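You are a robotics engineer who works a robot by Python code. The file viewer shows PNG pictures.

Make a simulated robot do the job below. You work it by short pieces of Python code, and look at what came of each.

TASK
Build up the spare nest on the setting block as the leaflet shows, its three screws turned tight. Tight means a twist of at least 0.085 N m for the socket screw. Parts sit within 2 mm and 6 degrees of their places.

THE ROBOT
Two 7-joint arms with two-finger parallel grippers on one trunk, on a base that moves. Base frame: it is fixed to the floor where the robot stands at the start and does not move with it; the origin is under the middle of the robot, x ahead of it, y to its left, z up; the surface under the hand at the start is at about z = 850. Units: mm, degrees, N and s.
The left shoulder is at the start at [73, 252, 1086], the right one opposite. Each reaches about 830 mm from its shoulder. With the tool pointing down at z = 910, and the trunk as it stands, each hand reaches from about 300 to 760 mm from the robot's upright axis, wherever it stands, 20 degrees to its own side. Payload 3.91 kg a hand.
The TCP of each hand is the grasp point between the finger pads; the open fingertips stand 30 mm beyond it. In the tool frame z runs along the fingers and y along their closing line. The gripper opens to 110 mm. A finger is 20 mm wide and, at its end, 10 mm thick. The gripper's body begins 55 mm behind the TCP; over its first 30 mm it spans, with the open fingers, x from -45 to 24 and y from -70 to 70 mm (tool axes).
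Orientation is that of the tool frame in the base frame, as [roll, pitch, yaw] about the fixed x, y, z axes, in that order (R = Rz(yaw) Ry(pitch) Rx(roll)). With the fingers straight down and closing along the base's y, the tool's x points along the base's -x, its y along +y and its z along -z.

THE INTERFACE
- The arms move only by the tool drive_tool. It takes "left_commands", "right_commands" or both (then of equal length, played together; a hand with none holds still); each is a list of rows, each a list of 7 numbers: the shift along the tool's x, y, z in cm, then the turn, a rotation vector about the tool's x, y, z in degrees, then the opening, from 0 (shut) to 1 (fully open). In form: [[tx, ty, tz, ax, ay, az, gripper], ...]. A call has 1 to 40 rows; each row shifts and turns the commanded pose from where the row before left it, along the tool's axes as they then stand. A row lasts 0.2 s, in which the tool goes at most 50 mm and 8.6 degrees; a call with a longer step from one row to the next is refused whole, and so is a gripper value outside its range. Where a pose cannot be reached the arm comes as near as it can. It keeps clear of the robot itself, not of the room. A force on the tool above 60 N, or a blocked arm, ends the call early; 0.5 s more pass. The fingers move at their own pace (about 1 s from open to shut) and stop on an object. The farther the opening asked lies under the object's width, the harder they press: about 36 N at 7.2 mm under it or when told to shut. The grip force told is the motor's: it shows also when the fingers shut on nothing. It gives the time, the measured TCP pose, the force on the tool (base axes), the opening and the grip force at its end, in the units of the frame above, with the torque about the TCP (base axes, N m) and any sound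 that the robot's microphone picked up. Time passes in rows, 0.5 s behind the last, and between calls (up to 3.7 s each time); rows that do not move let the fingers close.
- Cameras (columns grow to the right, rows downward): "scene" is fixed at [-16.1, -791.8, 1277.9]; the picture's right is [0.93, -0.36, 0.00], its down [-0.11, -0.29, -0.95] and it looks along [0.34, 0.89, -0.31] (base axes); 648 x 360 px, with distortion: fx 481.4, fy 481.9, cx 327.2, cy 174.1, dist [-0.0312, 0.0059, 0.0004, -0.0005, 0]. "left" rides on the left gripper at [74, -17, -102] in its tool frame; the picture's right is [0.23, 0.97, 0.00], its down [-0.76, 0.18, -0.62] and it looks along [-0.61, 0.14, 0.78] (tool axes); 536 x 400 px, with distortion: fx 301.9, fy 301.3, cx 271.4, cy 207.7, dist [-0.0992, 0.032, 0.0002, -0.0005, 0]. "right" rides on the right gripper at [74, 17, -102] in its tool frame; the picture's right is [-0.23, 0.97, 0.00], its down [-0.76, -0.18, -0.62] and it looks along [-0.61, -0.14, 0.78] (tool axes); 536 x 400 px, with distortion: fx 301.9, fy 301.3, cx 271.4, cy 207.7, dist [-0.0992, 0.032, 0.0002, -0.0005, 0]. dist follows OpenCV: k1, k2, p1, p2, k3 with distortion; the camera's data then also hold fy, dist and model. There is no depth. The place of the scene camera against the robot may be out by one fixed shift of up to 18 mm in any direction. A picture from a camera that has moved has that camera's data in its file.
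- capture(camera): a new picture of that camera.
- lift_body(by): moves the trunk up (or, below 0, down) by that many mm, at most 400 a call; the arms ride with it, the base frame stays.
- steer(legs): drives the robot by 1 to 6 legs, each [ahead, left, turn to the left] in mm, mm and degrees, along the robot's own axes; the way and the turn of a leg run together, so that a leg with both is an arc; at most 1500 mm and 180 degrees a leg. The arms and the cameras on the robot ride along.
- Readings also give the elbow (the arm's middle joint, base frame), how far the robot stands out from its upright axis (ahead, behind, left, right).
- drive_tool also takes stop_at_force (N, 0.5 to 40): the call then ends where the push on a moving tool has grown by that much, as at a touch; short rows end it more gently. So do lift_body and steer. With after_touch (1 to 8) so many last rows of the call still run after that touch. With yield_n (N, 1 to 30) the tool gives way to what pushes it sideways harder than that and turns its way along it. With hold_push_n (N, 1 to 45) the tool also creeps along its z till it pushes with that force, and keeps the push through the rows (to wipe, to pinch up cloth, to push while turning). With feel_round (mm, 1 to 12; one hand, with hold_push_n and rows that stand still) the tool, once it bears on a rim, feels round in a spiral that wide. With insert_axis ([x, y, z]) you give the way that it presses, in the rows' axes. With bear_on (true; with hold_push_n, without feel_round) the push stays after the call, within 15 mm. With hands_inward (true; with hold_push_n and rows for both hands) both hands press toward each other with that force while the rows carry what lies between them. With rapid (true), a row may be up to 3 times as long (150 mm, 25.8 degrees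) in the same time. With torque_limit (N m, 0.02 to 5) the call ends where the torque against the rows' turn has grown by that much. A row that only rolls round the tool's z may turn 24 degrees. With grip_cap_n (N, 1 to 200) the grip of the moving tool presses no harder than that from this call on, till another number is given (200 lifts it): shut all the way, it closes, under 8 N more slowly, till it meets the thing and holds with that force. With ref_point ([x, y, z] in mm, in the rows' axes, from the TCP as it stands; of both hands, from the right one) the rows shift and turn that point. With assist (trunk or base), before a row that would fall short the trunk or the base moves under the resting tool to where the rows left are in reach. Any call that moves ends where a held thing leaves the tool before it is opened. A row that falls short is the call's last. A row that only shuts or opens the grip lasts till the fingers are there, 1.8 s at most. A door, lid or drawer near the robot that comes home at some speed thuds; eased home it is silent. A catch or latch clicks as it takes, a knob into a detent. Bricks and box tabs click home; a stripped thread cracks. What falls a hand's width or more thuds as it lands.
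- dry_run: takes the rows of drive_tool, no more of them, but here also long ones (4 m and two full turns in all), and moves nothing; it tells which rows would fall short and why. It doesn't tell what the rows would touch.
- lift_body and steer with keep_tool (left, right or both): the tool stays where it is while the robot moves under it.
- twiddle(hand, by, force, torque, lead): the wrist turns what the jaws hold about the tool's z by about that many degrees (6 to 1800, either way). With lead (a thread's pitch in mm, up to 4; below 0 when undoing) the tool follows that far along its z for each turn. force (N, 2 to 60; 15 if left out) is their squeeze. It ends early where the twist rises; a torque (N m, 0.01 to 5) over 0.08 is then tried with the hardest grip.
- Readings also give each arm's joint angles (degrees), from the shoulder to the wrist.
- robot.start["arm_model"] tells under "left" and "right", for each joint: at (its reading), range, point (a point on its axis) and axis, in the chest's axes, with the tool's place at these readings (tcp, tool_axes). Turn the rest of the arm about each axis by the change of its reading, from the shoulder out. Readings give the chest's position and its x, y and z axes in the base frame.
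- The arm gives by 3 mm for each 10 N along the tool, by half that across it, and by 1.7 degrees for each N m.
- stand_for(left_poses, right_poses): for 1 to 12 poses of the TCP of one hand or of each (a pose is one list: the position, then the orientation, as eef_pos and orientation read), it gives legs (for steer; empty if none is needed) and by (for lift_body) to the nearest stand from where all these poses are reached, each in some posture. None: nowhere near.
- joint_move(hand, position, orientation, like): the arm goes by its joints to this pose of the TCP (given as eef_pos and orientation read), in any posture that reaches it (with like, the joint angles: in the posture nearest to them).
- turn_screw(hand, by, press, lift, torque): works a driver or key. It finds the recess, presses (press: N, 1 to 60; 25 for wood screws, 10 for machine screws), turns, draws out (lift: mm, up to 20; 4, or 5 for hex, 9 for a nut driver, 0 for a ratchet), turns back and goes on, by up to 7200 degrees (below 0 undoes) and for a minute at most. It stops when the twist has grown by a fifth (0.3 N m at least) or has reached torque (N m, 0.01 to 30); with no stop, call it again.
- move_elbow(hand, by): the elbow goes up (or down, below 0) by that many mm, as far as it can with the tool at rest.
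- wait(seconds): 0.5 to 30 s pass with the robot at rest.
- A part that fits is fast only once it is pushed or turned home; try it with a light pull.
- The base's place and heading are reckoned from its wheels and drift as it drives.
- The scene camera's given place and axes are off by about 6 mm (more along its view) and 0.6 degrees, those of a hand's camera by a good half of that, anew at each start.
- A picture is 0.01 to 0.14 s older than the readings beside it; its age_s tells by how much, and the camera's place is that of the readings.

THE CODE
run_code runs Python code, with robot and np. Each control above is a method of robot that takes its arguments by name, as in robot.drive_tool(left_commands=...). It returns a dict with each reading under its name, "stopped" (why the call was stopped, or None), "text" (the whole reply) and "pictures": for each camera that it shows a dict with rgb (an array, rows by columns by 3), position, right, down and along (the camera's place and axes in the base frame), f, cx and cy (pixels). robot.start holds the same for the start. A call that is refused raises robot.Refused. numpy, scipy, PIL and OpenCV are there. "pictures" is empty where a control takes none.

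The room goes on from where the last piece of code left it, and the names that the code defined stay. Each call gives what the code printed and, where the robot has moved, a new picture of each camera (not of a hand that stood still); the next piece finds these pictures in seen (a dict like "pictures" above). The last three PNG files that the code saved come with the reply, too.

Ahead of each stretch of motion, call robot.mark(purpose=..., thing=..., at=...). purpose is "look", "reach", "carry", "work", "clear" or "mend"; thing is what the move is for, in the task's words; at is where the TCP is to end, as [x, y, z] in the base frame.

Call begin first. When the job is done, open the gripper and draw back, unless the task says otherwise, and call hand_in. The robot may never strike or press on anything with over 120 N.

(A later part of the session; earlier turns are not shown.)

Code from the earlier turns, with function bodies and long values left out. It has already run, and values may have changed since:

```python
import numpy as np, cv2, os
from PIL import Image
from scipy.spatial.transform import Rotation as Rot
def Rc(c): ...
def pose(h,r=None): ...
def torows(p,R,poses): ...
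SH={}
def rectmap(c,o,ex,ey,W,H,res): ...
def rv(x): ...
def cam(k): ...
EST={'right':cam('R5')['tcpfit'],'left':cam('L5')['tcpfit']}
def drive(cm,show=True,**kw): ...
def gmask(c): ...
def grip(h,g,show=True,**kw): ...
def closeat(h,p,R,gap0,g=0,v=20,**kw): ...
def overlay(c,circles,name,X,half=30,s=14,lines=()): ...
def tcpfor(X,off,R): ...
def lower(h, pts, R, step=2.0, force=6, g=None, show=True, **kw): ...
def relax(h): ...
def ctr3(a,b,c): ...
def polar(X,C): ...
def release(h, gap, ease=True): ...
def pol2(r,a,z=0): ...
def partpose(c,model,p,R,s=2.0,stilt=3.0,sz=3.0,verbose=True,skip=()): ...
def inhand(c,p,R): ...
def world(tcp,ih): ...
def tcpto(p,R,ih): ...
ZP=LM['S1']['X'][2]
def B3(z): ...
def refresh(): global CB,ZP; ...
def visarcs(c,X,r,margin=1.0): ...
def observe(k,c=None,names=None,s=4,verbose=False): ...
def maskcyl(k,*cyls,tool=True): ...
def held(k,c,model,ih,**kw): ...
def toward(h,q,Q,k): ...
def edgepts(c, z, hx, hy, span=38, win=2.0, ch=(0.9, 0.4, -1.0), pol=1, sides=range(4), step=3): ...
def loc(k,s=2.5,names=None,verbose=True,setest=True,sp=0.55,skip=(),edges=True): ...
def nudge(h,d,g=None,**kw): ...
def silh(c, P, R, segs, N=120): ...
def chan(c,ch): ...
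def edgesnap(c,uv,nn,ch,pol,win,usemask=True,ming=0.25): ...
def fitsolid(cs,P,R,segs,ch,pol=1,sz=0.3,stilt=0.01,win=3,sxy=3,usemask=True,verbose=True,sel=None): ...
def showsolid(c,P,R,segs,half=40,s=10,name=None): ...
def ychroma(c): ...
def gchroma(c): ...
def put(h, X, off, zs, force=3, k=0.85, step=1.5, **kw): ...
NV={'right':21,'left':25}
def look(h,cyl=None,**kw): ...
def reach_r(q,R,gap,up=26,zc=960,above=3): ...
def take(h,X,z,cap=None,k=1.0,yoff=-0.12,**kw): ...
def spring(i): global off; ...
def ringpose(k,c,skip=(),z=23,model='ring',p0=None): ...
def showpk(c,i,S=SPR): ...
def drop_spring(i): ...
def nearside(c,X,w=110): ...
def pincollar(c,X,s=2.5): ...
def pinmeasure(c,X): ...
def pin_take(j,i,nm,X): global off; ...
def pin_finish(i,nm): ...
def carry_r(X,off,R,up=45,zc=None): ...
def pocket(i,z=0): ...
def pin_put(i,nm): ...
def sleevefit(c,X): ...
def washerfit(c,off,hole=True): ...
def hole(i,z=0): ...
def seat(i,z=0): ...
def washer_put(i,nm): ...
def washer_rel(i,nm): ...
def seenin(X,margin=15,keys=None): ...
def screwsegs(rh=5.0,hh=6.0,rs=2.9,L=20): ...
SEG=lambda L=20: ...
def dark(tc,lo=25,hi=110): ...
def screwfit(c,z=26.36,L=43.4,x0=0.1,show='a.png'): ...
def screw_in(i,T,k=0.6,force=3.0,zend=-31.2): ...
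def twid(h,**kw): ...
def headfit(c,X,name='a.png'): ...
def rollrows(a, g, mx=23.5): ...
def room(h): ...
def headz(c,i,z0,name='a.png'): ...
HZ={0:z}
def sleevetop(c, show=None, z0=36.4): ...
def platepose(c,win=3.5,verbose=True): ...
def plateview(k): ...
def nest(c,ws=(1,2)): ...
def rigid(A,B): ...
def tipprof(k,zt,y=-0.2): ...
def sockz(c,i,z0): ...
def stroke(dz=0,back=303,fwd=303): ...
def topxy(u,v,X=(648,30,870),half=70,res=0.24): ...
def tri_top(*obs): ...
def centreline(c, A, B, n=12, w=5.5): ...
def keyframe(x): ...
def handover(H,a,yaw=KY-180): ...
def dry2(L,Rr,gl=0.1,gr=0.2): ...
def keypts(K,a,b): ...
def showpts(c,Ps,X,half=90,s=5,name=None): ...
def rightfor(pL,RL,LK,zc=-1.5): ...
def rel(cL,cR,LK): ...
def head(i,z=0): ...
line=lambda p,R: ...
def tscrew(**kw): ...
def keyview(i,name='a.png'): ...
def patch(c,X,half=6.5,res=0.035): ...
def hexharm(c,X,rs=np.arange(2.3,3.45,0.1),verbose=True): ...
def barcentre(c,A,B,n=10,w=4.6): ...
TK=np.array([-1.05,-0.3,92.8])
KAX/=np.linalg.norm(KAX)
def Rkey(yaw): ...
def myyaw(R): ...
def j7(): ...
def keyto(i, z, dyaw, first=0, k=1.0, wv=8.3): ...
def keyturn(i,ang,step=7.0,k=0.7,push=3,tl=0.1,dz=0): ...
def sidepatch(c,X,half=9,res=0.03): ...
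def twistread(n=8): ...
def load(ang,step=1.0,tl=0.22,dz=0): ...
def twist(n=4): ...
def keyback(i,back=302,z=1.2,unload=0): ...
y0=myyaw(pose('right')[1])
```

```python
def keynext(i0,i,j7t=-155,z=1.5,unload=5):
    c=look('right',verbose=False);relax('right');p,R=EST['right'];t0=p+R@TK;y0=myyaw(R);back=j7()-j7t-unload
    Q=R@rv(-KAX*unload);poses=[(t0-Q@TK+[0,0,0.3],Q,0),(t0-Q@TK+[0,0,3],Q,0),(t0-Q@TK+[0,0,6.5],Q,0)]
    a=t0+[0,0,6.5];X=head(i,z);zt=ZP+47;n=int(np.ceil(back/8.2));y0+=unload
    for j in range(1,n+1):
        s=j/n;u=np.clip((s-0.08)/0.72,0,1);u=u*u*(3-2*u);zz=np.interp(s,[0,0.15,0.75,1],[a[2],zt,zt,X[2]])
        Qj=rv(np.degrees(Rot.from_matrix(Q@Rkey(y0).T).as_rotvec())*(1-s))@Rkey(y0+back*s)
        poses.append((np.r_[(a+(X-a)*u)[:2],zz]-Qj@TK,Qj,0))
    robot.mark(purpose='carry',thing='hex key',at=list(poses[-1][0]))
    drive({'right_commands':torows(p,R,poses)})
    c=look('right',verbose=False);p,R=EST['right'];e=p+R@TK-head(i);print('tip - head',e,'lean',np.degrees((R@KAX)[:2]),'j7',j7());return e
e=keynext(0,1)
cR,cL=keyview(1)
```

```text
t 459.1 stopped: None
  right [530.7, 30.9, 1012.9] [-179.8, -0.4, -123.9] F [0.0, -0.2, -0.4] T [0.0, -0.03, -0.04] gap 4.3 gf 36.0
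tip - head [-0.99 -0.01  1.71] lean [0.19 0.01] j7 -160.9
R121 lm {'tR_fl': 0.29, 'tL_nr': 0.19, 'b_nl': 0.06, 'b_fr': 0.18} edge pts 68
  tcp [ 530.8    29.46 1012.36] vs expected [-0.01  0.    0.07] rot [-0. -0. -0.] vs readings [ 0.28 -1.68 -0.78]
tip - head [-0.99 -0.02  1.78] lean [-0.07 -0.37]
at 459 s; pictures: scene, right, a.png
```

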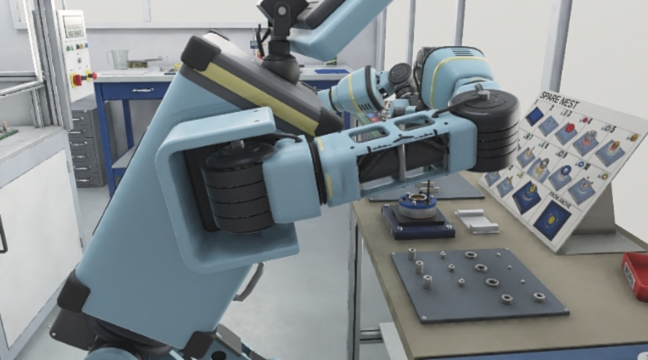

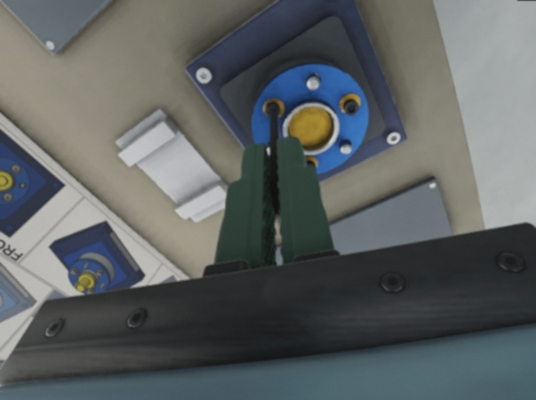

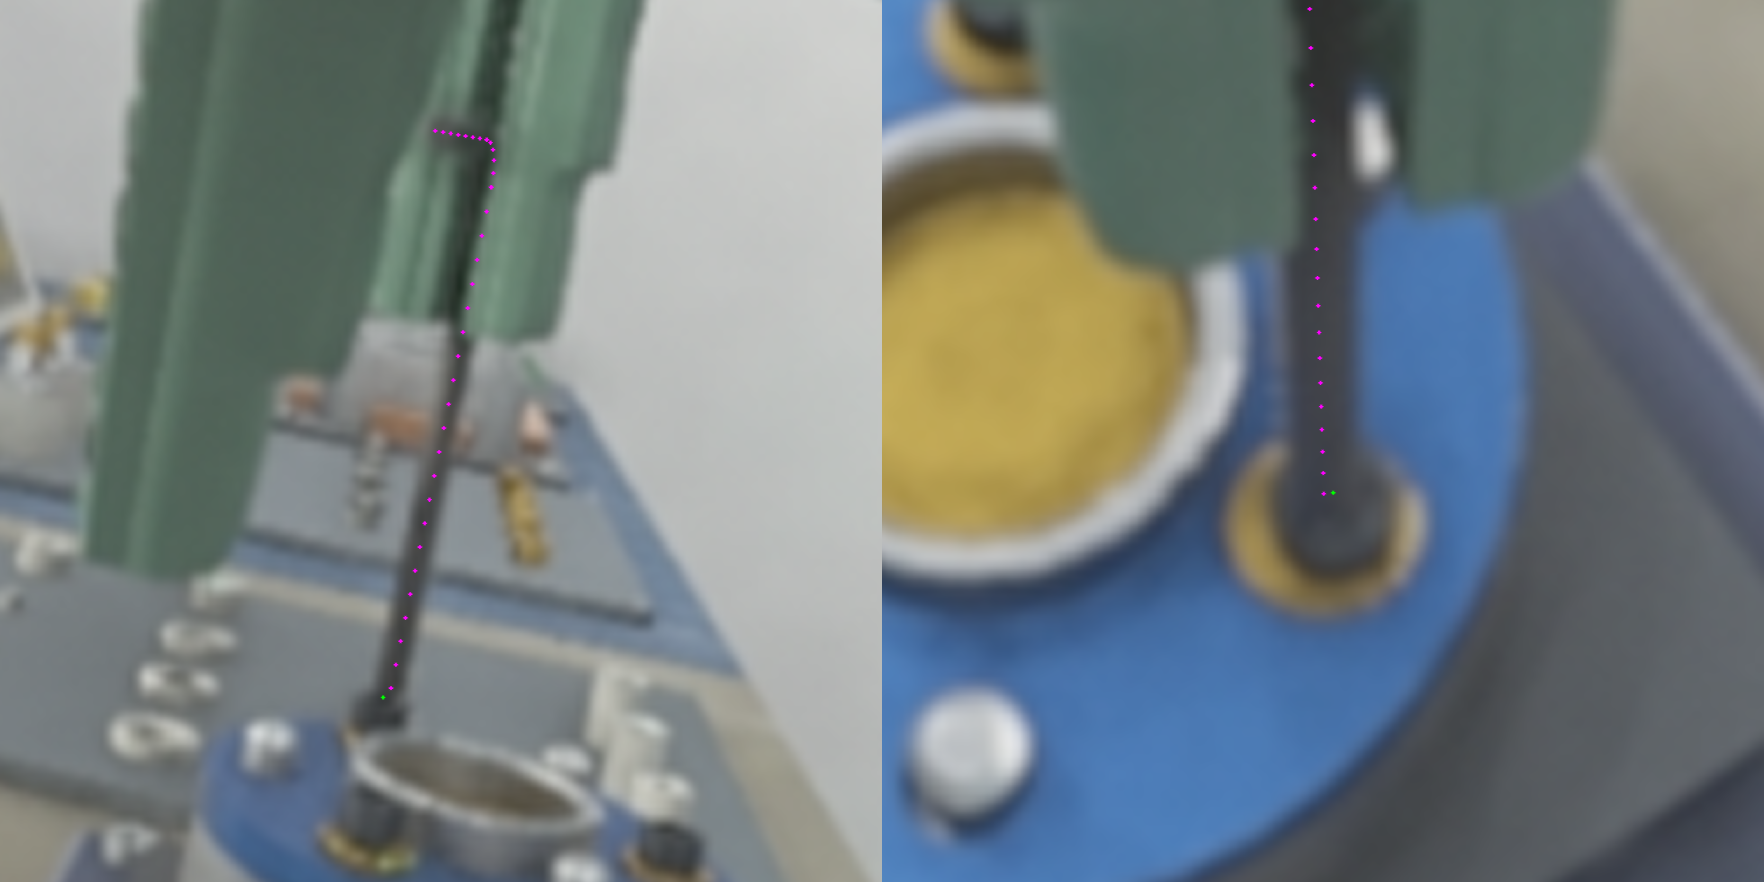

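```python
robot.mark(purpose='work',thing='second screw',at=list(tcpfor(head(1,-5),TK,EST['right'][1])))
e=keyturn(1,316,step=8.2,k=0.8,push=6,tl=0.2)
c=SH['R%d'%NV['right']];cL=look('left',verbose=False)
def sidepatch(c,X,half=9,res=0.03):
    X=np.array(X,float);v=(X-c['position'])*[1,1,0];v/=np.linalg.norm(v);ex=np.cross(v,[0,0,1]);ey=np.array([0,0,-1.])
    p=rectmap(c,X-half*ex-half*ey,ex,ey,2*half,2*half,res);I=c['img'].astype(np.float32);I=I+0.8*(I-cv2.GaussianBlur(I,(0,0),1.2))
    im=np.clip(cv2.remap(I,p[...,0],p[...,1],cv2.INTER_LANCZOS4)*1.5-40,0,255).astype(np.uint8)
    for z in (30,31.7,37.7,40):
        y=int((X[2]+half-ZP-z)/res);cv2.line(im,(0,y),(40,y),(255,0,255),1);cv2.line(im,(im.shape[1]-40,y),(im.shape[1],y),(255,0,255),1);cv2.putText(im,str(z),(42,y+5),0,0.5,(255,0,255),1)
    return im
X=head(1);X[2]=ZP+37
Image.fromarray(np.hstack([sidepatch(cam('L%d'%k),X,9,0.035) for k in (NV['left']-1,NV['left'])])).save('a.png')
```

```text
t 467.5 stopped: None
  right [531.5, 29.8, 1007.9] [-179.9, -0.3, -80.4] F [-0.7, 0.2, 5.9] T [-0.05, 0.0, 0.02] gap 4.3 gf 36.1
tip - head [ 0.04 -0.44 -4.17] tip over plate 36.13 lean [0.11 0.14] j7 150.3
at 469 s; pictures: scene, right, a.png
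```

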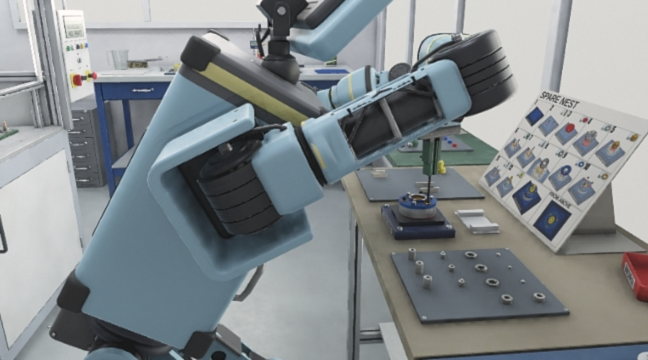

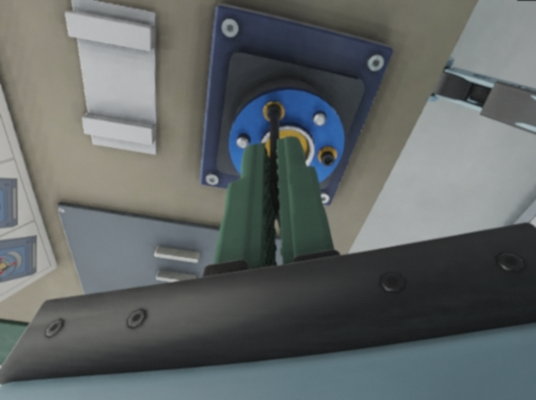

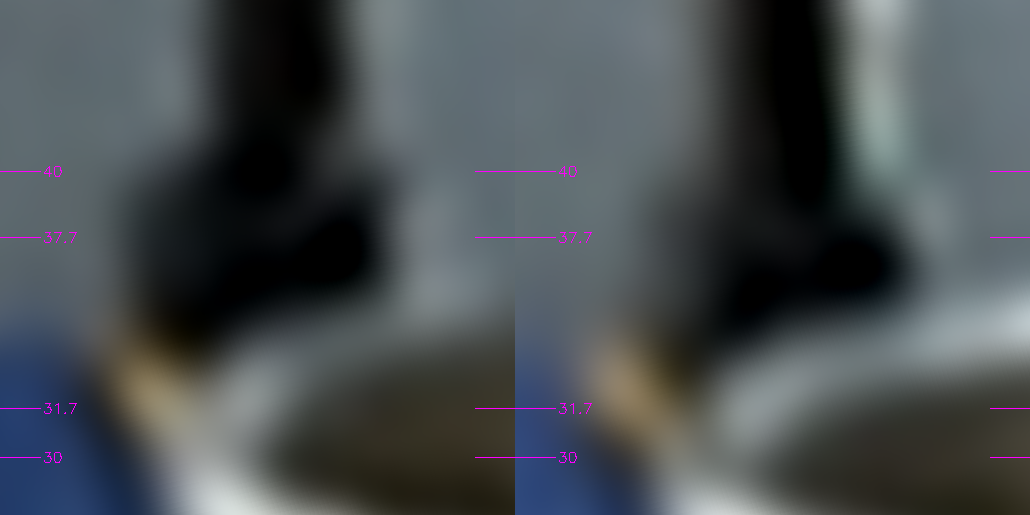

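```python
def keystroke(i,back=303,fwd=303,step=8.0,tl=0.2,push=6):
    tz=(EST['right'][0]+EST['right'][1]@TK)[2]
    e=keyback(i,back=back,unload=3)
    if np.hypot(*e[:2])>2.2 or e[2]<0.2: print('check first');return e
    return keyturn(i,fwd,step=step,k=0.75,push=push,tl=tl)
HZ[1]=ZP+36.13+3.25
e=keystroke(1)
```

```text
t 472.7 stopped: None
  right [533.7, 29.8, 1010.6] [179.9, -0.5, -136.8] F [0.2, 0.9, 0.1] T [0.0, 0.0, 0.01] gap 4.3 gf 36.5
tip - head [-0.13  0.34  0.44] lean [-0.14  0.04] j7 -148.7
t 480.9 stopped: None
  right [531.6, 30.9, 1009.1] [179.6, -0.5, -79.8] F [-0.2, 0.2, 5.6] T [-0.02, 0.07, -0.01] gap 4.3 gf 35.9
tip - head [ 0.05 -0.57 -1.38] tip over plate 38.00 lean [-0.31 -0.15] j7 148.0
at 481 s; pictures: scene
```

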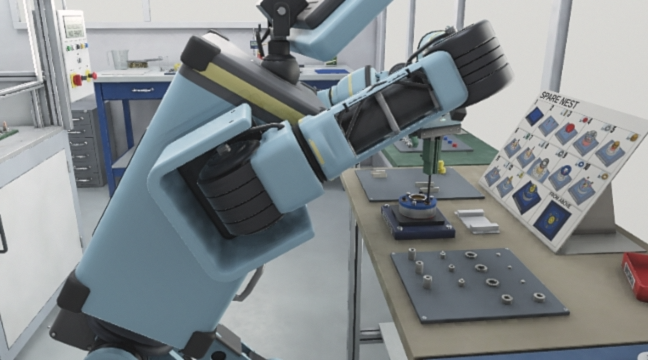

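```python
HZ[1]=ZP+38.6
e=keystroke(1,back=314,fwd=319,step=8.2,tl=0.15)
cL=look('left',verbose=False);X=head(1);X[2]=ZP+37
Image.fromarray(np.hstack([sidepatch(cam('L%d'%k),X,9,0.035) for k in (NV['left']-1,NV['left'])])).save('a.png')
```

```text
t 485.3 stopped: None
  right [532.5, 31.3, 1010.1] [-179.9, -0.5, -125.9] F [-0.6, 0.3, -0.5] T [0.0, -0.02, 0.01] gap 4.3 gf 35.5
tip - head [0.33 0.69 0.71] lean [ 0.07 -0.13] j7 -159.5
t 494.4 stopped: None
  right [533.0, 29.6, 1005.5] [-179.6, -0.4, -84.6] F [0.0, 0.5, 4.6] T [-0.05, -0.01, 0.13] gap 4.3 gf 36.3
tip - head [ 0.06 -0.43 -4.04] tip over plate 34.56 lean [0.38 0.06] j7 152.7
at 494 s; pictures: scene, right, a.png
```

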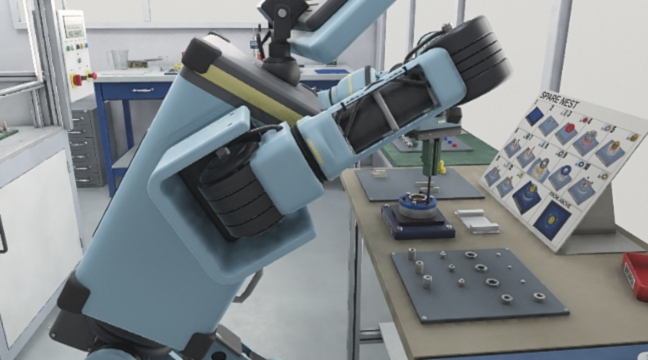

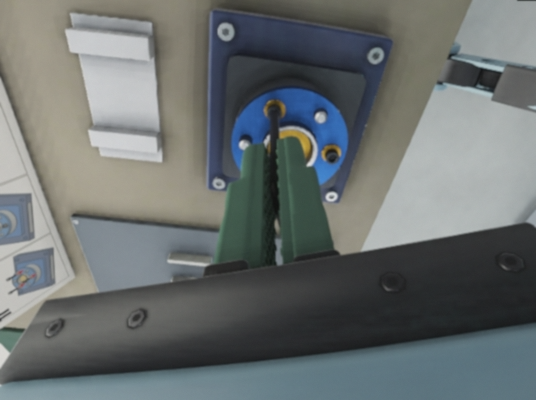

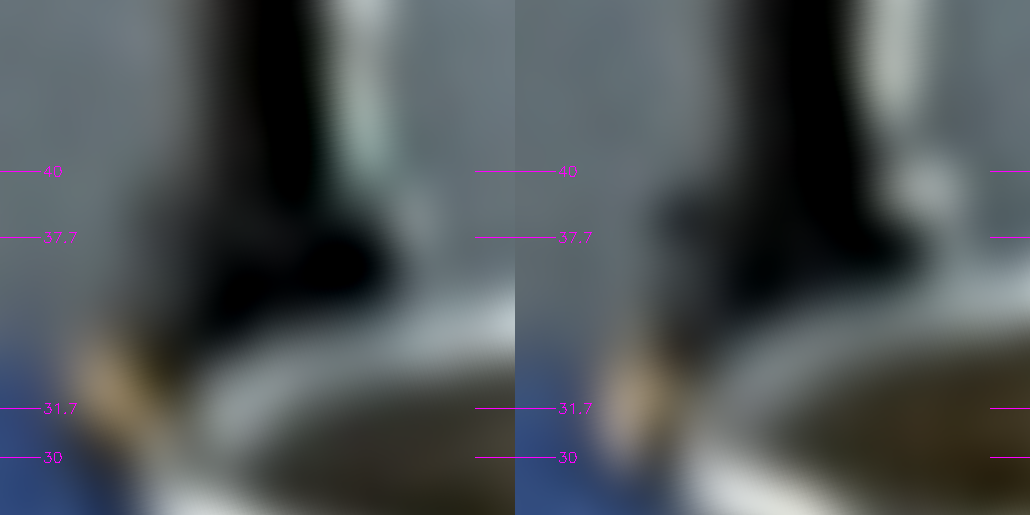

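```python
twist(1)
y0=myyaw(pose('right')[1])
r=load(14,step=1.0,tl=0.15);print('turned',(y0-myyaw(pose('right')[1]))%360);twist(3)
```

```text
twist [0.13 0.14] mean 0.135
t 501.1 stopped: None
  right [533.2, 29.9, 1005.5] [-179.8, -0.3, -98.9] F [0.1, 0.1, 5.2] T [-0.07, 0.02, 0.15] gap 4.4 gf 35.2
j7 166.0
turned 13.999999999999986
twist [0.15 0.16 0.15 0.16] mean 0.155
at 503 s; pictures: scene, right
```

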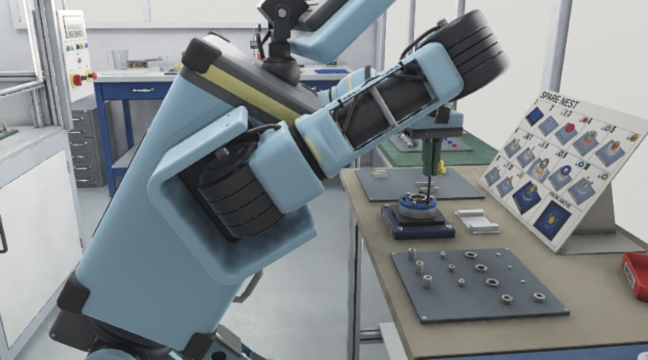

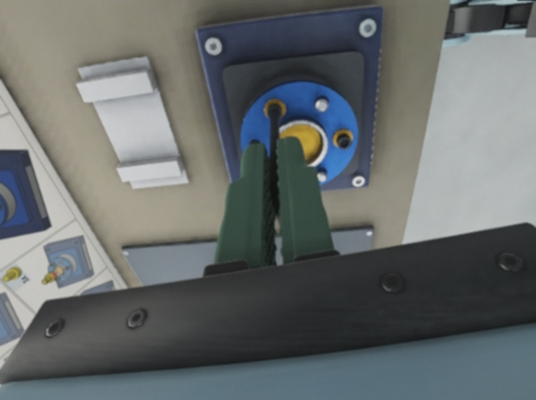

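```python
def keynext(i,j7t=-158,z=1.5,unload=5,n=10):
    c=look('right',verbose=False);relax('right');p,R=EST['right'];t0=p+R@TK;y0=myyaw(R);back=j7()-j7t-unload
    Q=R@rv(-KAX*unload);poses=[(t0-Q@TK+[0,0,0.3],Q,0),(t0-Q@TK+[0,0,3],Q,0),(t0-Q@TK+[0,0,6.5],Q,0)]
    a=t0+[0,0,6.5];X=head(i,z);zt=ZP+46;y0+=unload;b1=min(back-8,n*8.0)
    for j in range(1,n+1):
        s=j/n;u=np.clip((s-0.08)/0.92,0,1);u=u*u*(3-2*u);zz=np.interp(s,[0,0.2,0.8,1],[a[2],zt,zt,X[2]+2])
        Qj=rv(np.degrees(Rot.from_matrix(Q@Rkey(y0).T).as_rotvec())*(1-s))@Rkey(y0+b1*s)
        poses.append((np.r_[(a+(X-a)*u)[:2],zz]-Qj@TK,Qj,0))
    rows=torows(p,R,poses);p1,R1=poses[-1][:2];b2=back-b1-6
    if b2>1: rows+=rollrows(-b2,0);R1=R1@rv([0,0,-b2])
    Qe=Rkey(myyaw(R1)+6);rows+=torows(p1,R1,[(X-Qe@TK,Qe,0)])
    robot.mark(purpose='carry',thing='hex key',at=list(X-Qe@TK))
    drive({'right_commands':rows})
    c=look('right',verbose=False);p,R=EST['right'];e=p+R@TK-head(i);print('tip - head',e,'lean',np.degrees((R@KAX)[:2]),'j7',j7());return e
HZ[1]=ZP+37.7
e=keynext(2)
cR,cL=keyview(2)
```

```text
t 508.0 stopped: None
  right [545.6, 81.1, 1010.8] [179.9, -0.6, -134.8] F [-0.4, -0.8, -1.0] T [-0.04, -0.02, -0.05] gap 4.3 gf 36.0
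tip - head [-1.07  0.32  0.25] lean [-0.16 -0.17] j7 -152.7
R129 lm {'tL_nr': 0.08, 'b_nl': 0.09, 'b_fr': 0.1} edge pts 41
  tcp [ 545.39   80.17 1010.74] vs expected [-0.01  0.02 -0.01] rot [-0.    0.   -0.01] vs readings [ 0.27 -1.11  0.74]
tip - head [-1.09  0.33  0.25] lean [-0.49 -0.5 ]
at 508 s; pictures: scene, right, a.png
```

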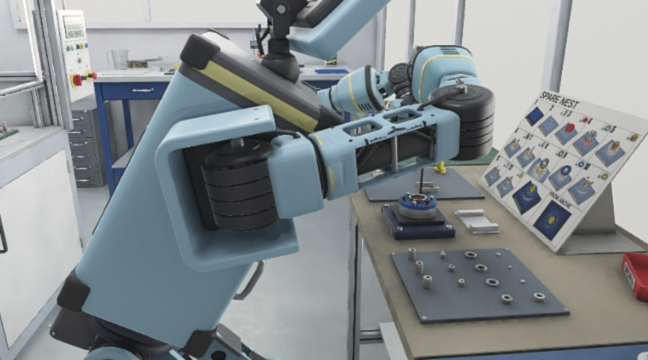

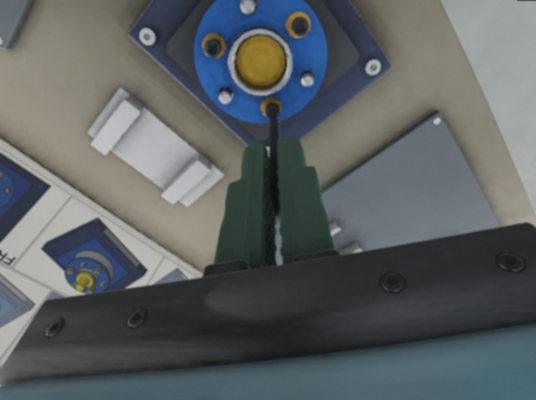

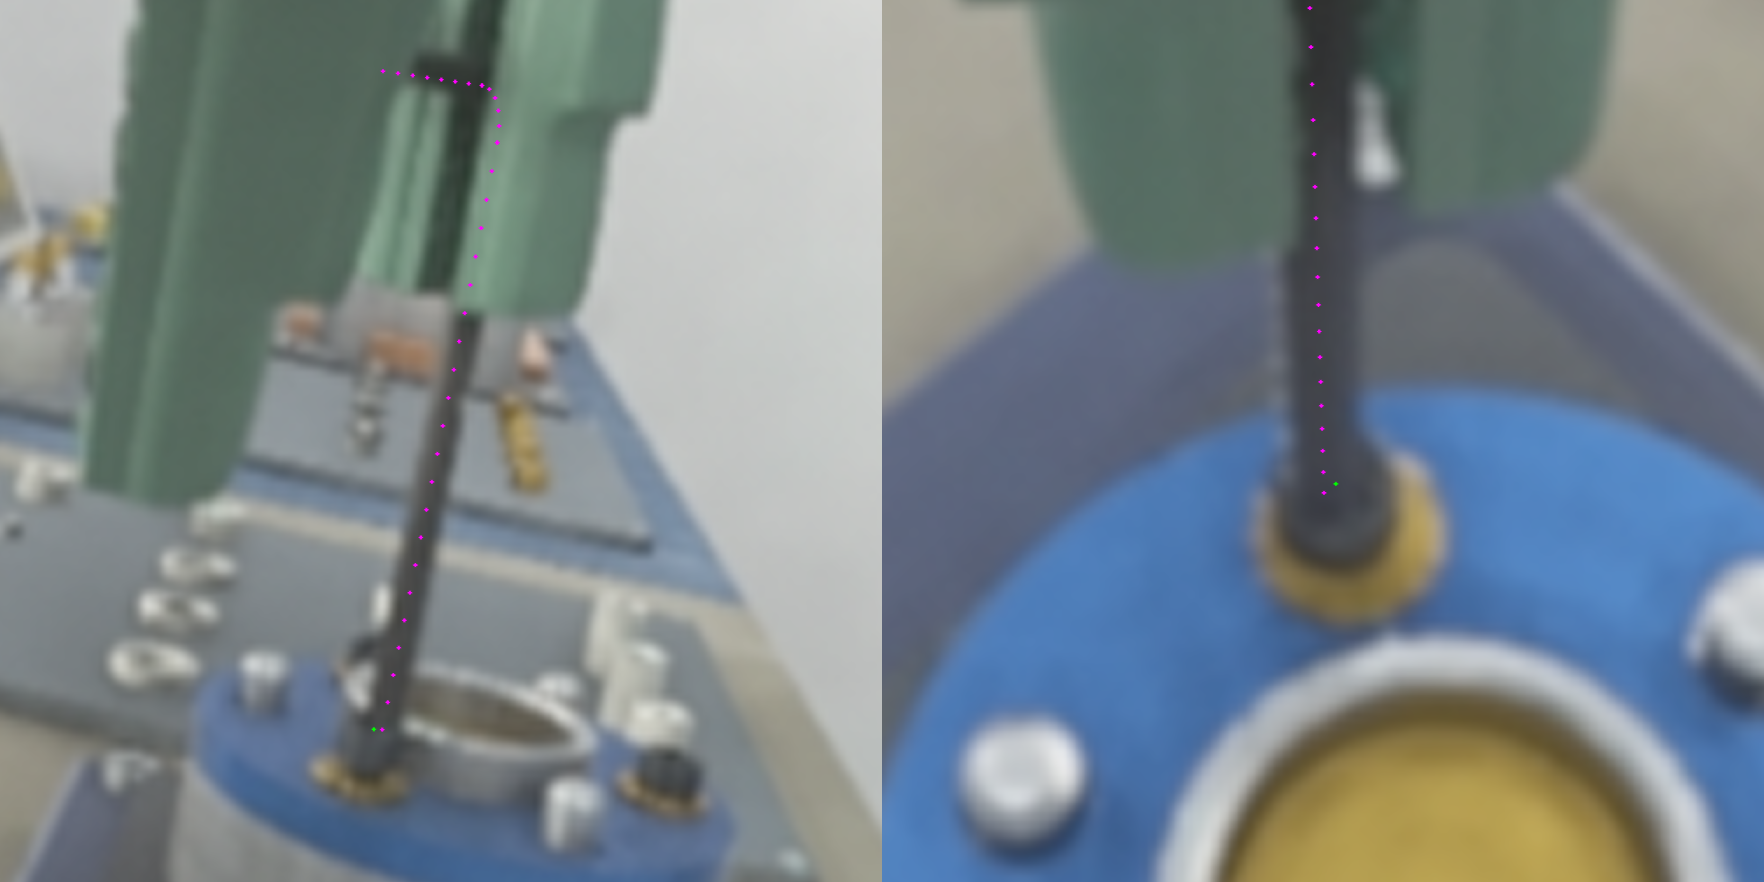

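```python
robot.mark(purpose='work',thing='third screw',at=list(tcpfor(head(2,-5),TK,EST['right'][1])))
e=keyturn(2,319,step=8.2,k=0.85,push=6,tl=0.2,dz=-1.2)
cL=look('left',verbose=False);X=head(2);X[2]=ZP+37
Image.fromarray(np.hstack([sidepatch(cam('L%d'%k),X,9,0.035) for k in (NV['left']-1,NV['left'])])).save('a.png')
```

```text
t 516.4 stopped: None
  right [545.8, 79.5, 1006.4] [-179.8, -0.5, -93.8] F [-0.2, -0.2, 7.0] T [0.0, 0.04, 0.02] gap 4.3 gf 36.2
tip - head [-0.05 -0.24 -4.14] tip over plate 36.06 lean [ 0.14 -0.12] j7 163.0
at 516 s; pictures: scene, right, a.png
```

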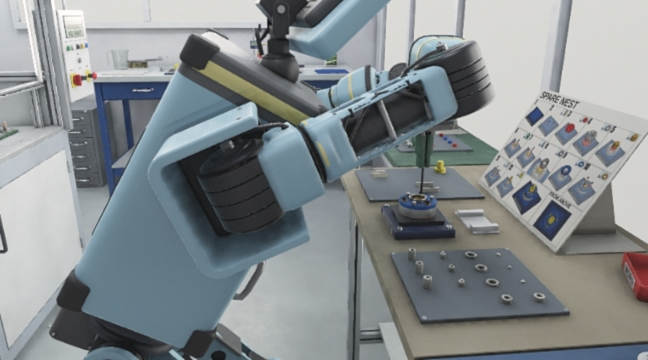

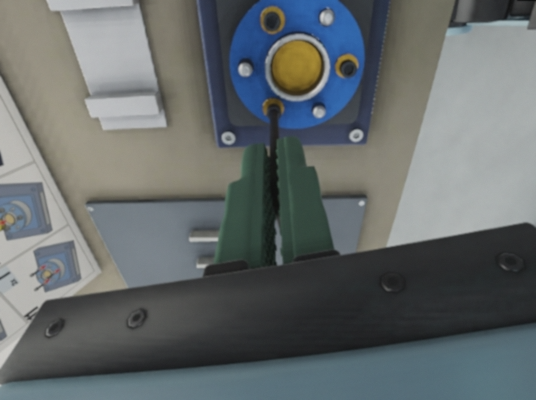

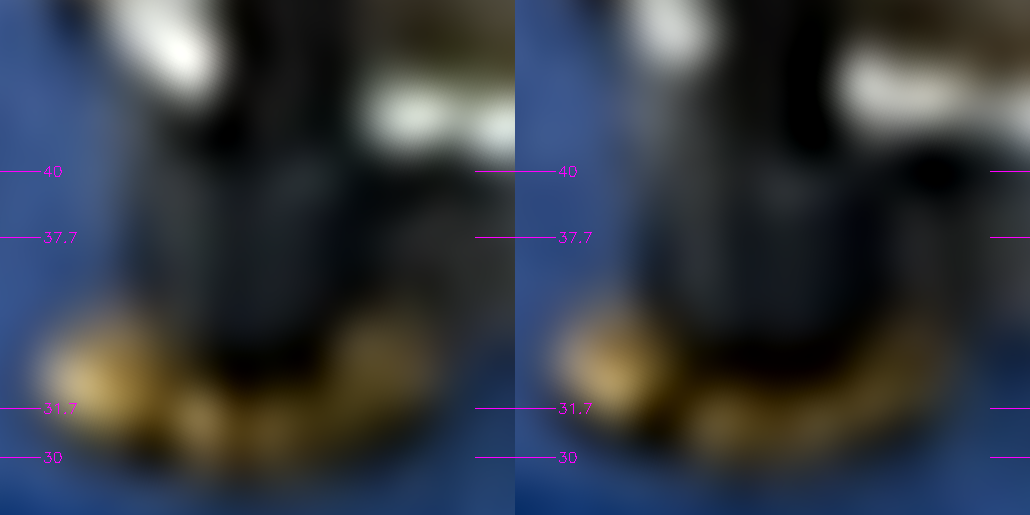

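```python
HZ[2]=ZP+39.35
e=keystroke(2,back=310,fwd=312,step=8.2,tl=0.2)
```

```text
t 520.5 stopped: None
  right [547.2, 80.7, 1011.0] [180.0, -0.8, -144.2] F [-0.1, -0.6, 0.3] T [-0.01, 0.0, 0.0] gap 4.3 gf 35.9
tip - head [-0.18  0.85  1.31] lean [-0.33 -0.11] j7 -143.8
t 528.9 stopped: None
  right [546.3, 79.6, 1006.4] [179.7, -0.3, -95.8] F [-0.7, -0.5, 7.2] T [-0.08, 0.0, 0.0] gap 4.3 gf 35.8
tip - head [-0.07 -0.21 -4.28] tip over plate 35.07 lean [-0.2   0.16] j7 163.1
at 529 s; pictures: scene
```

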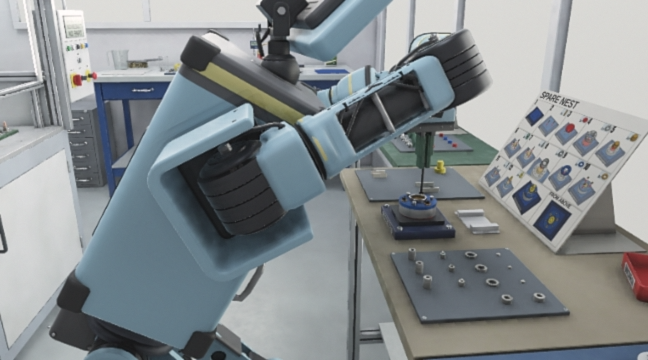

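```python
HZ[2]=ZP+38.4
e=keystroke(2,back=310,fwd=220,step=8.2,tl=0.15);twist(2)
```

```text
t 532.8 stopped: None
  right [545.6, 79.5, 1008.9] [-179.9, -0.4, -145.8] F [0.1, 0.3, -0.1] T [0.01, 0.03, 0.03] gap 4.3 gf 35.9
tip - head [-0.43 -0.45  0.84] lean [ 0.07 -0.1 ] j7 -141.6
t 539.0 stopped: None
  right [546.3, 80.4, 1005.1] [179.9, -0.4, -5.7] F [-1.1, -0.7, 4.1] T [-0.07, 0.17, 0.02] gap 4.3 gf 35.8
tip - head [ 0.46  0.02 -3.68] tip over plate 34.72 lean [-0.02 -0.29] j7 77.3
twist [ 0.02  0.05 -0.02] mean 0.017
at 540 s; pictures: scene, right
```

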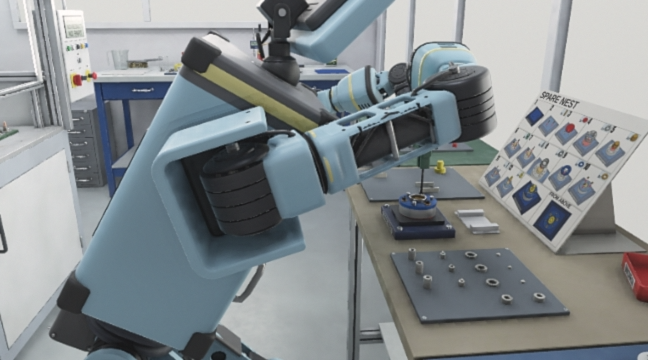

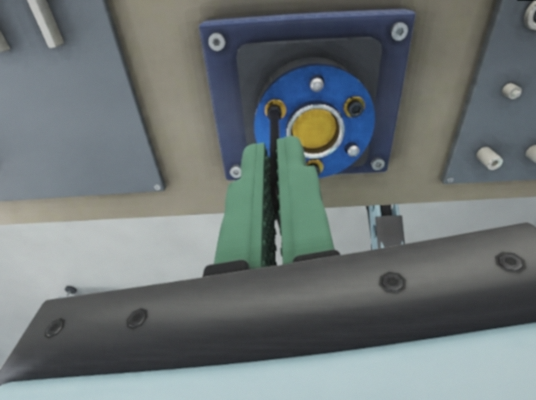

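```python
y0=myyaw(pose('right')[1])
r=load(60,step=4.0,tl=0.16);print('turned',(y0-myyaw(pose('right')[1]))%360);twist(2)
```

```text
t 544.3 stopped: None
  right [546.2, 79.9, 1005.7] [-179.8, -0.6, -65.7] F [-1.2, 0.4, 4.5] T [-0.01, 0.07, 0.08] gap 4.3 gf 36.1
j7 136.3
turned 59.900000000000034
twist [0.08 0.06 0.05] mean 0.063
at 545 s; pictures: scene, right
```

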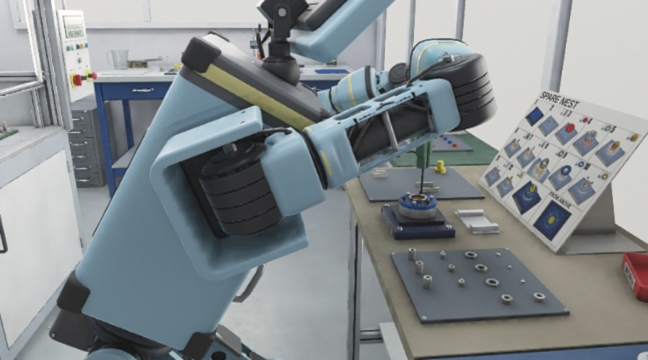

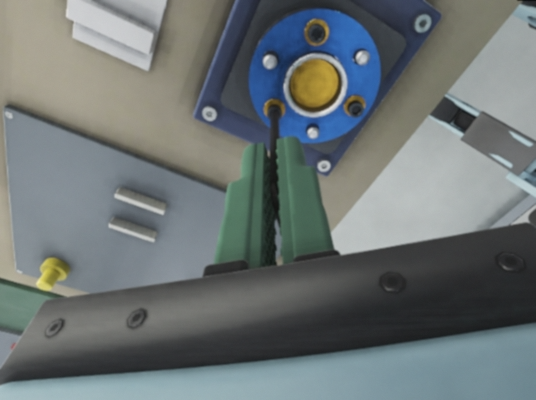

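```python
y0=myyaw(pose('right')[1])
r=load(31,step=2.0,tl=0.16);print('turned',(y0-myyaw(pose('right')[1]))%360);twist(4)
```

```text
t 549.2 stopped: stopped in row 8 (right hand): the torque grew by the amount asked; the commanded pose is now the measured one
  right [545.8, 80.5, 1004.7] [-179.6, -0.8, -78.3] F [-0.3, -0.5, 1.3] T [0.01, -0.03, 0.06] gap 4.4 gf 36.1
   * ['stopped in row 8 (right hand): the torque grew by the amount asked; the commanded pose is now the measured one']
j7 148.7
turned 12.59999999999998
twist [0.06 0.09 0.13 0.11 0.06] mean 0.090
at 551 s; pictures: scene, right
```

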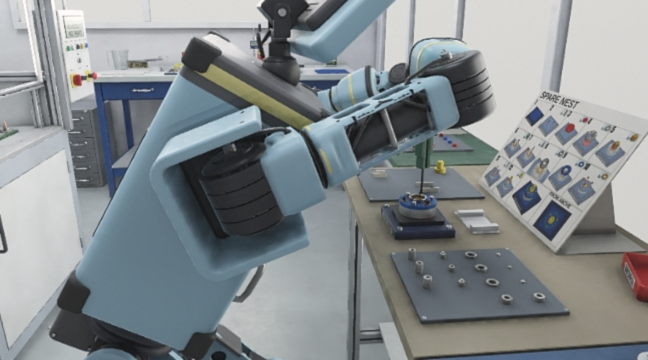

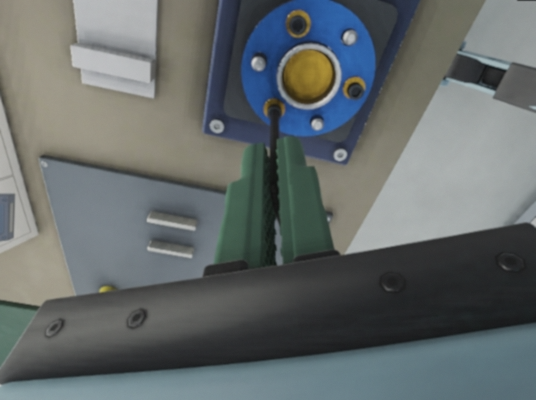

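```python
y0=myyaw(pose('right')[1])
r=load(18,step=1.5,tl=0.28,dz=0.8);print('turned',(y0-myyaw(pose('right')[1]))%360);twist(5)
```

```text
t 556.9 stopped: None
  right [545.9, 80.7, 1004.7] [-179.5, -0.7, -96.1] F [0.4, -0.5, 3.7] T [0.04, -0.1, 0.29] gap 4.9 gf 36.2
j7 165.9
turned 17.80000000000001
twist [0.29 0.28 0.28 0.25 0.22 0.21] mean 0.255
at 559 s; pictures: scene, right
```

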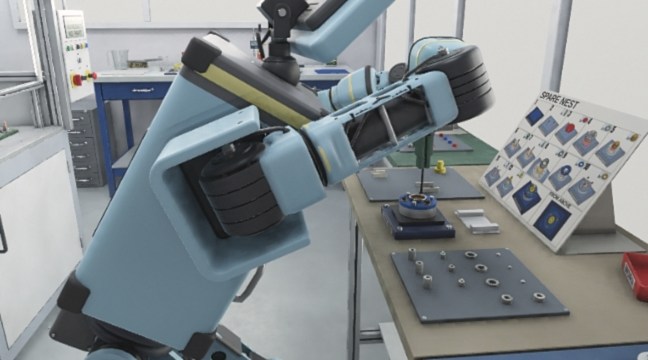

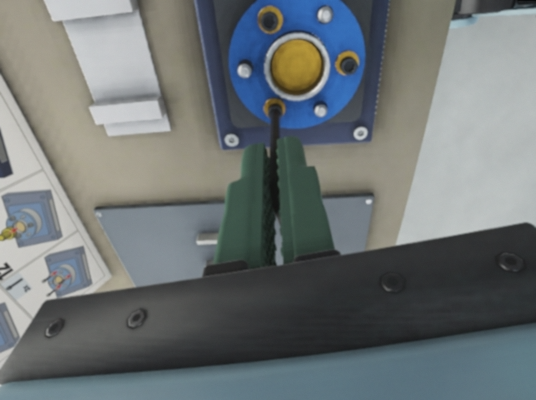

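```python
HZ[2]=ZP+37.7
def keynext(i,back,z=1.5,unload=5):
    c=look('right',verbose=False);relax('right');p,R=EST['right'];t0=p+R@TK;y0=myyaw(R);poses=[];m=int(np.ceil(unload/7))
    for j in range(1,m+1): Q=R@rv(-KAX*unload*j/m);poses.append((t0-Q@TK+[0,0,0.3*j/m],Q,0))
    poses+=[(t0-Q@TK+[0,0,3],Q,0),(t0-Q@TK+[0,0,6.5],Q,0)]
    a=t0+[0,0,6.5];X=head(i,z);zt=ZP+44;y0+=unload;back-=unload;n=max(10,int(np.ceil(back/8.2)))
    for j in range(1,n+1):
        s=j/n;u=np.clip((s-0.05)/0.8,0,1);u=u*u*(3-2*u);zz=np.interp(s,[0,0.2,0.7,1],[a[2],zt,zt,X[2]])
        Qj=rv(np.degrees(Rot.from_matrix(Q@Rkey(y0).T).as_rotvec())*(1-s))@Rkey(y0+back*s)
        poses.append((np.r_[(a+(X-a)*u)[:2],zz]-Qj@TK,Qj,0))
    robot.mark(purpose='carry',thing='hex key',at=list(poses[-1][0]))
    drive({'right_commands':torows(p,R,poses)})
    c=look('right',verbose=False);p,R=EST['right'];e=p+R@TK-head(i);print('tip - head',e,'lean',np.degrees((R@KAX)[:2]),'j7',j7());return e
e=keynext(1,130,z=2.0,unload=14)
cR,cL=keyview(1)
```

```text
t 563.7 stopped: None
  right [533.6, 30.2, 1008.8] [-179.9, -0.2, 33.4] F [-0.5, -0.1, -0.5] T [-0.03, -0.03, -0.01] gap 4.3 gf 35.8
tip - head [0.62 0.93 1.19] lean [-0.19 -0.04] j7 40.7
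R137 lm {'h1': 0.16, 'h2': 0.04, 'h3': 0.04, 'peg3': 0.18, 'tR_fl': 0.14, 'tL_nr': 0.11, 'b_nl': 0.33, 'b_fr': 0.37} edge pts 59
  tcp [ 533.87   30.49 1009.17] vs expected [ 0.   -0.   -0.01] rot [ 0.  0. -0.] vs readings [0.11 0.22 0.59]
tip - head [0.63 0.93 1.18] lean [0.19 0.21]
at 564 s; pictures: scene, right, a.png
```

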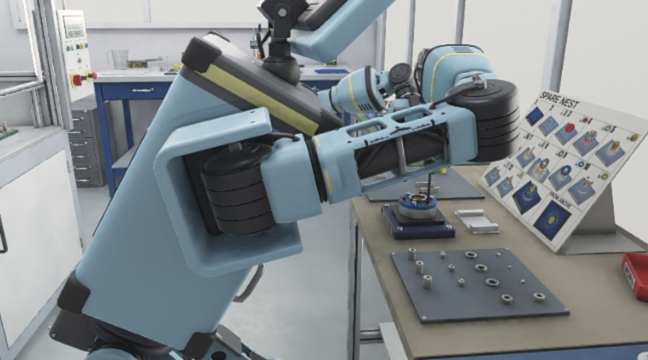

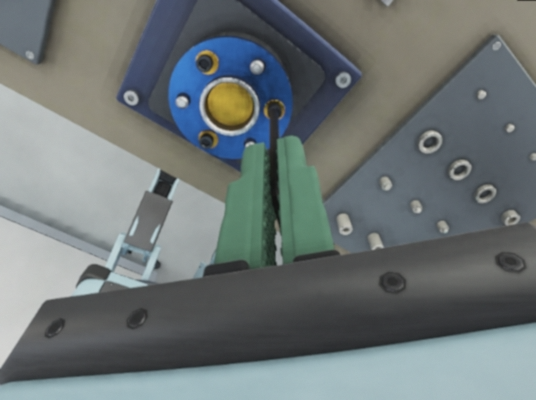

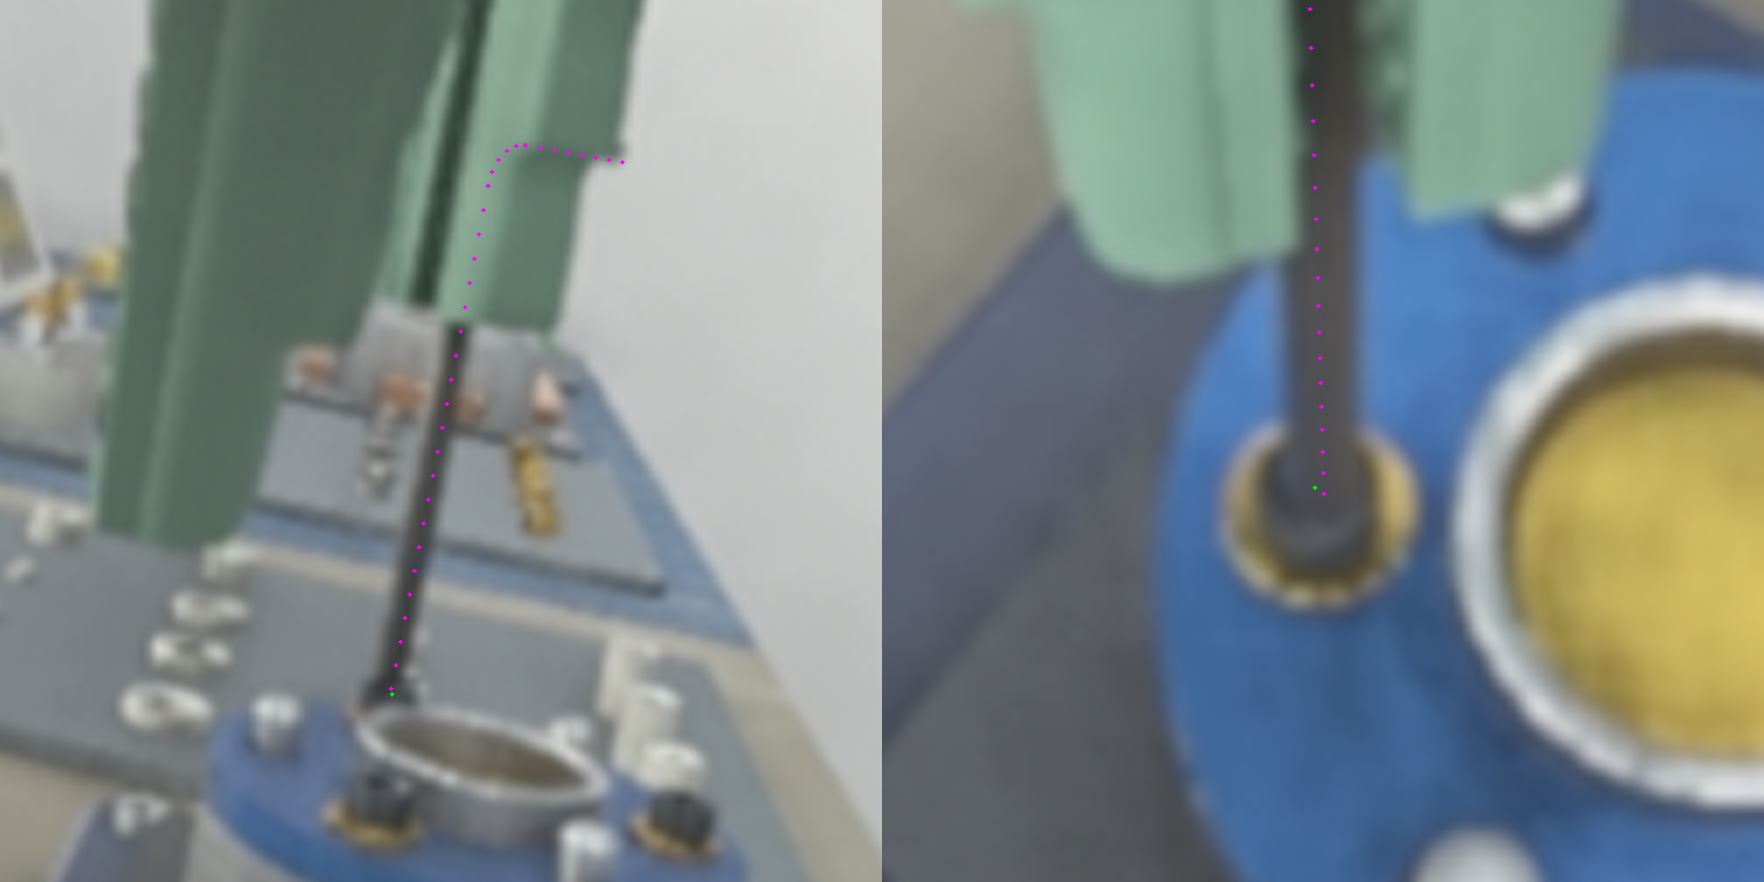

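```python
robot.mark(purpose='work',thing='second screw',at=list(tcpfor(head(1,-3.2),TK,EST['right'][1])))
e=keyturn(1,20,step=2.0,k=0.85,push=6,tl=0.22,dz=-0.8);twist(2)
```

```text
t 566.0 stopped: stopped in row 9 (right hand): the torque grew by the amount asked; the commanded pose is now the measured one
  right [532.4, 29.1, 1004.0] [-179.4, -0.4, 21.0] F [0.2, -0.3, 1.1] T [-0.02, -0.04, 0.06] gap 4.4 gf 35.7
   * ['stopped in row 9 (right hand): the torque grew by the amount asked; the commanded pose is now the measured one']
tip - head [-1.07  0.41 -3.24] tip over plate 34.46 lean [-0.16  0.45] j7 53.5
twist [0.06 0.07 0.1 ] mean 0.077
at 567 s; pictures: scene, right
```

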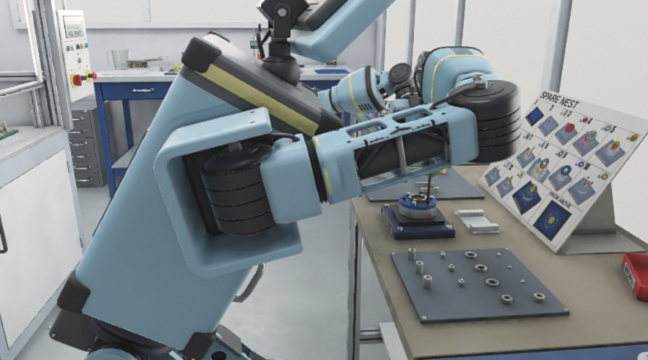

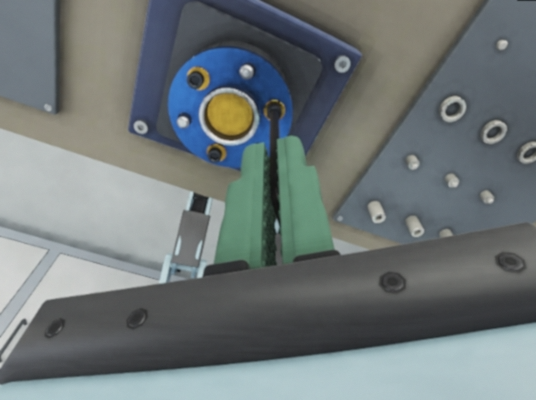

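```python
y0=myyaw(pose('right')[1])
r=load(10,step=1.5,tl=0.28,dz=0.8);print('turned',(y0-myyaw(pose('right')[1]))%360);twist(3)
```

```text
t 570.9 stopped: None
  right [532.1, 29.3, 1004.0] [-179.4, -0.4, 10.9] F [-1.0, 0.0, 3.6] T [0.03, 0.08, 0.24] gap 4.4 gf 36.0
j7 63.4
turned 10.100000000000023
twist [0.24 0.22 0.23 0.18] mean 0.217
at 572 s; pictures: scene, right
```

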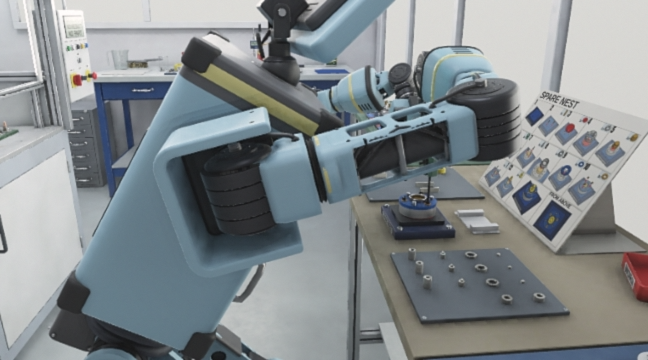

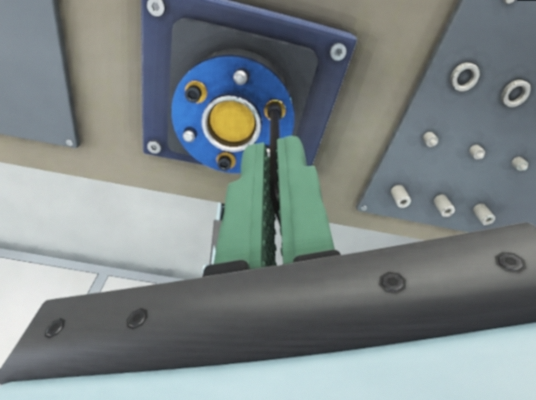

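```python
e=keynext(0,113,z=2.0,unload=12)
robot.mark(purpose='work',thing='first screw',at=list(tcpfor(head(0,-3.2),TK,EST['right'][1])))
assert np.hypot(*e[:2])<2.2 and e[2]>0.2
e=keyturn(0,18,step=2.0,k=0.85,push=6,tl=0.28,dz=-0.8);twist(2)
```

```text
t 576.3 stopped: None
  right [496.2, 67.2, 1011.3] [-179.8, -0.4, 124.1] F [-0.3, 0.2, -0.2] T [0.05, 0.0, -0.03] gap 4.3 gf 35.7
tip - head [0.36 0.28 2.65] lean [-0.09 -0.11] j7 -42.1
t 578.7 stopped: None
  right [496.3, 66.2, 1008.2] [-179.5, -0.6, 106.0] F [-1.2, -0.2, 7.6] T [-0.05, 0.11, 0.05] gap 4.3 gf 36.1
tip - head [ 0.39  0.09 -0.87] tip over plate 36.78 lean [-0.46  0.17] j7 -24.4
twist [0.05 0.03 0.  ] mean 0.027
at 580 s; pictures: scene, right
```

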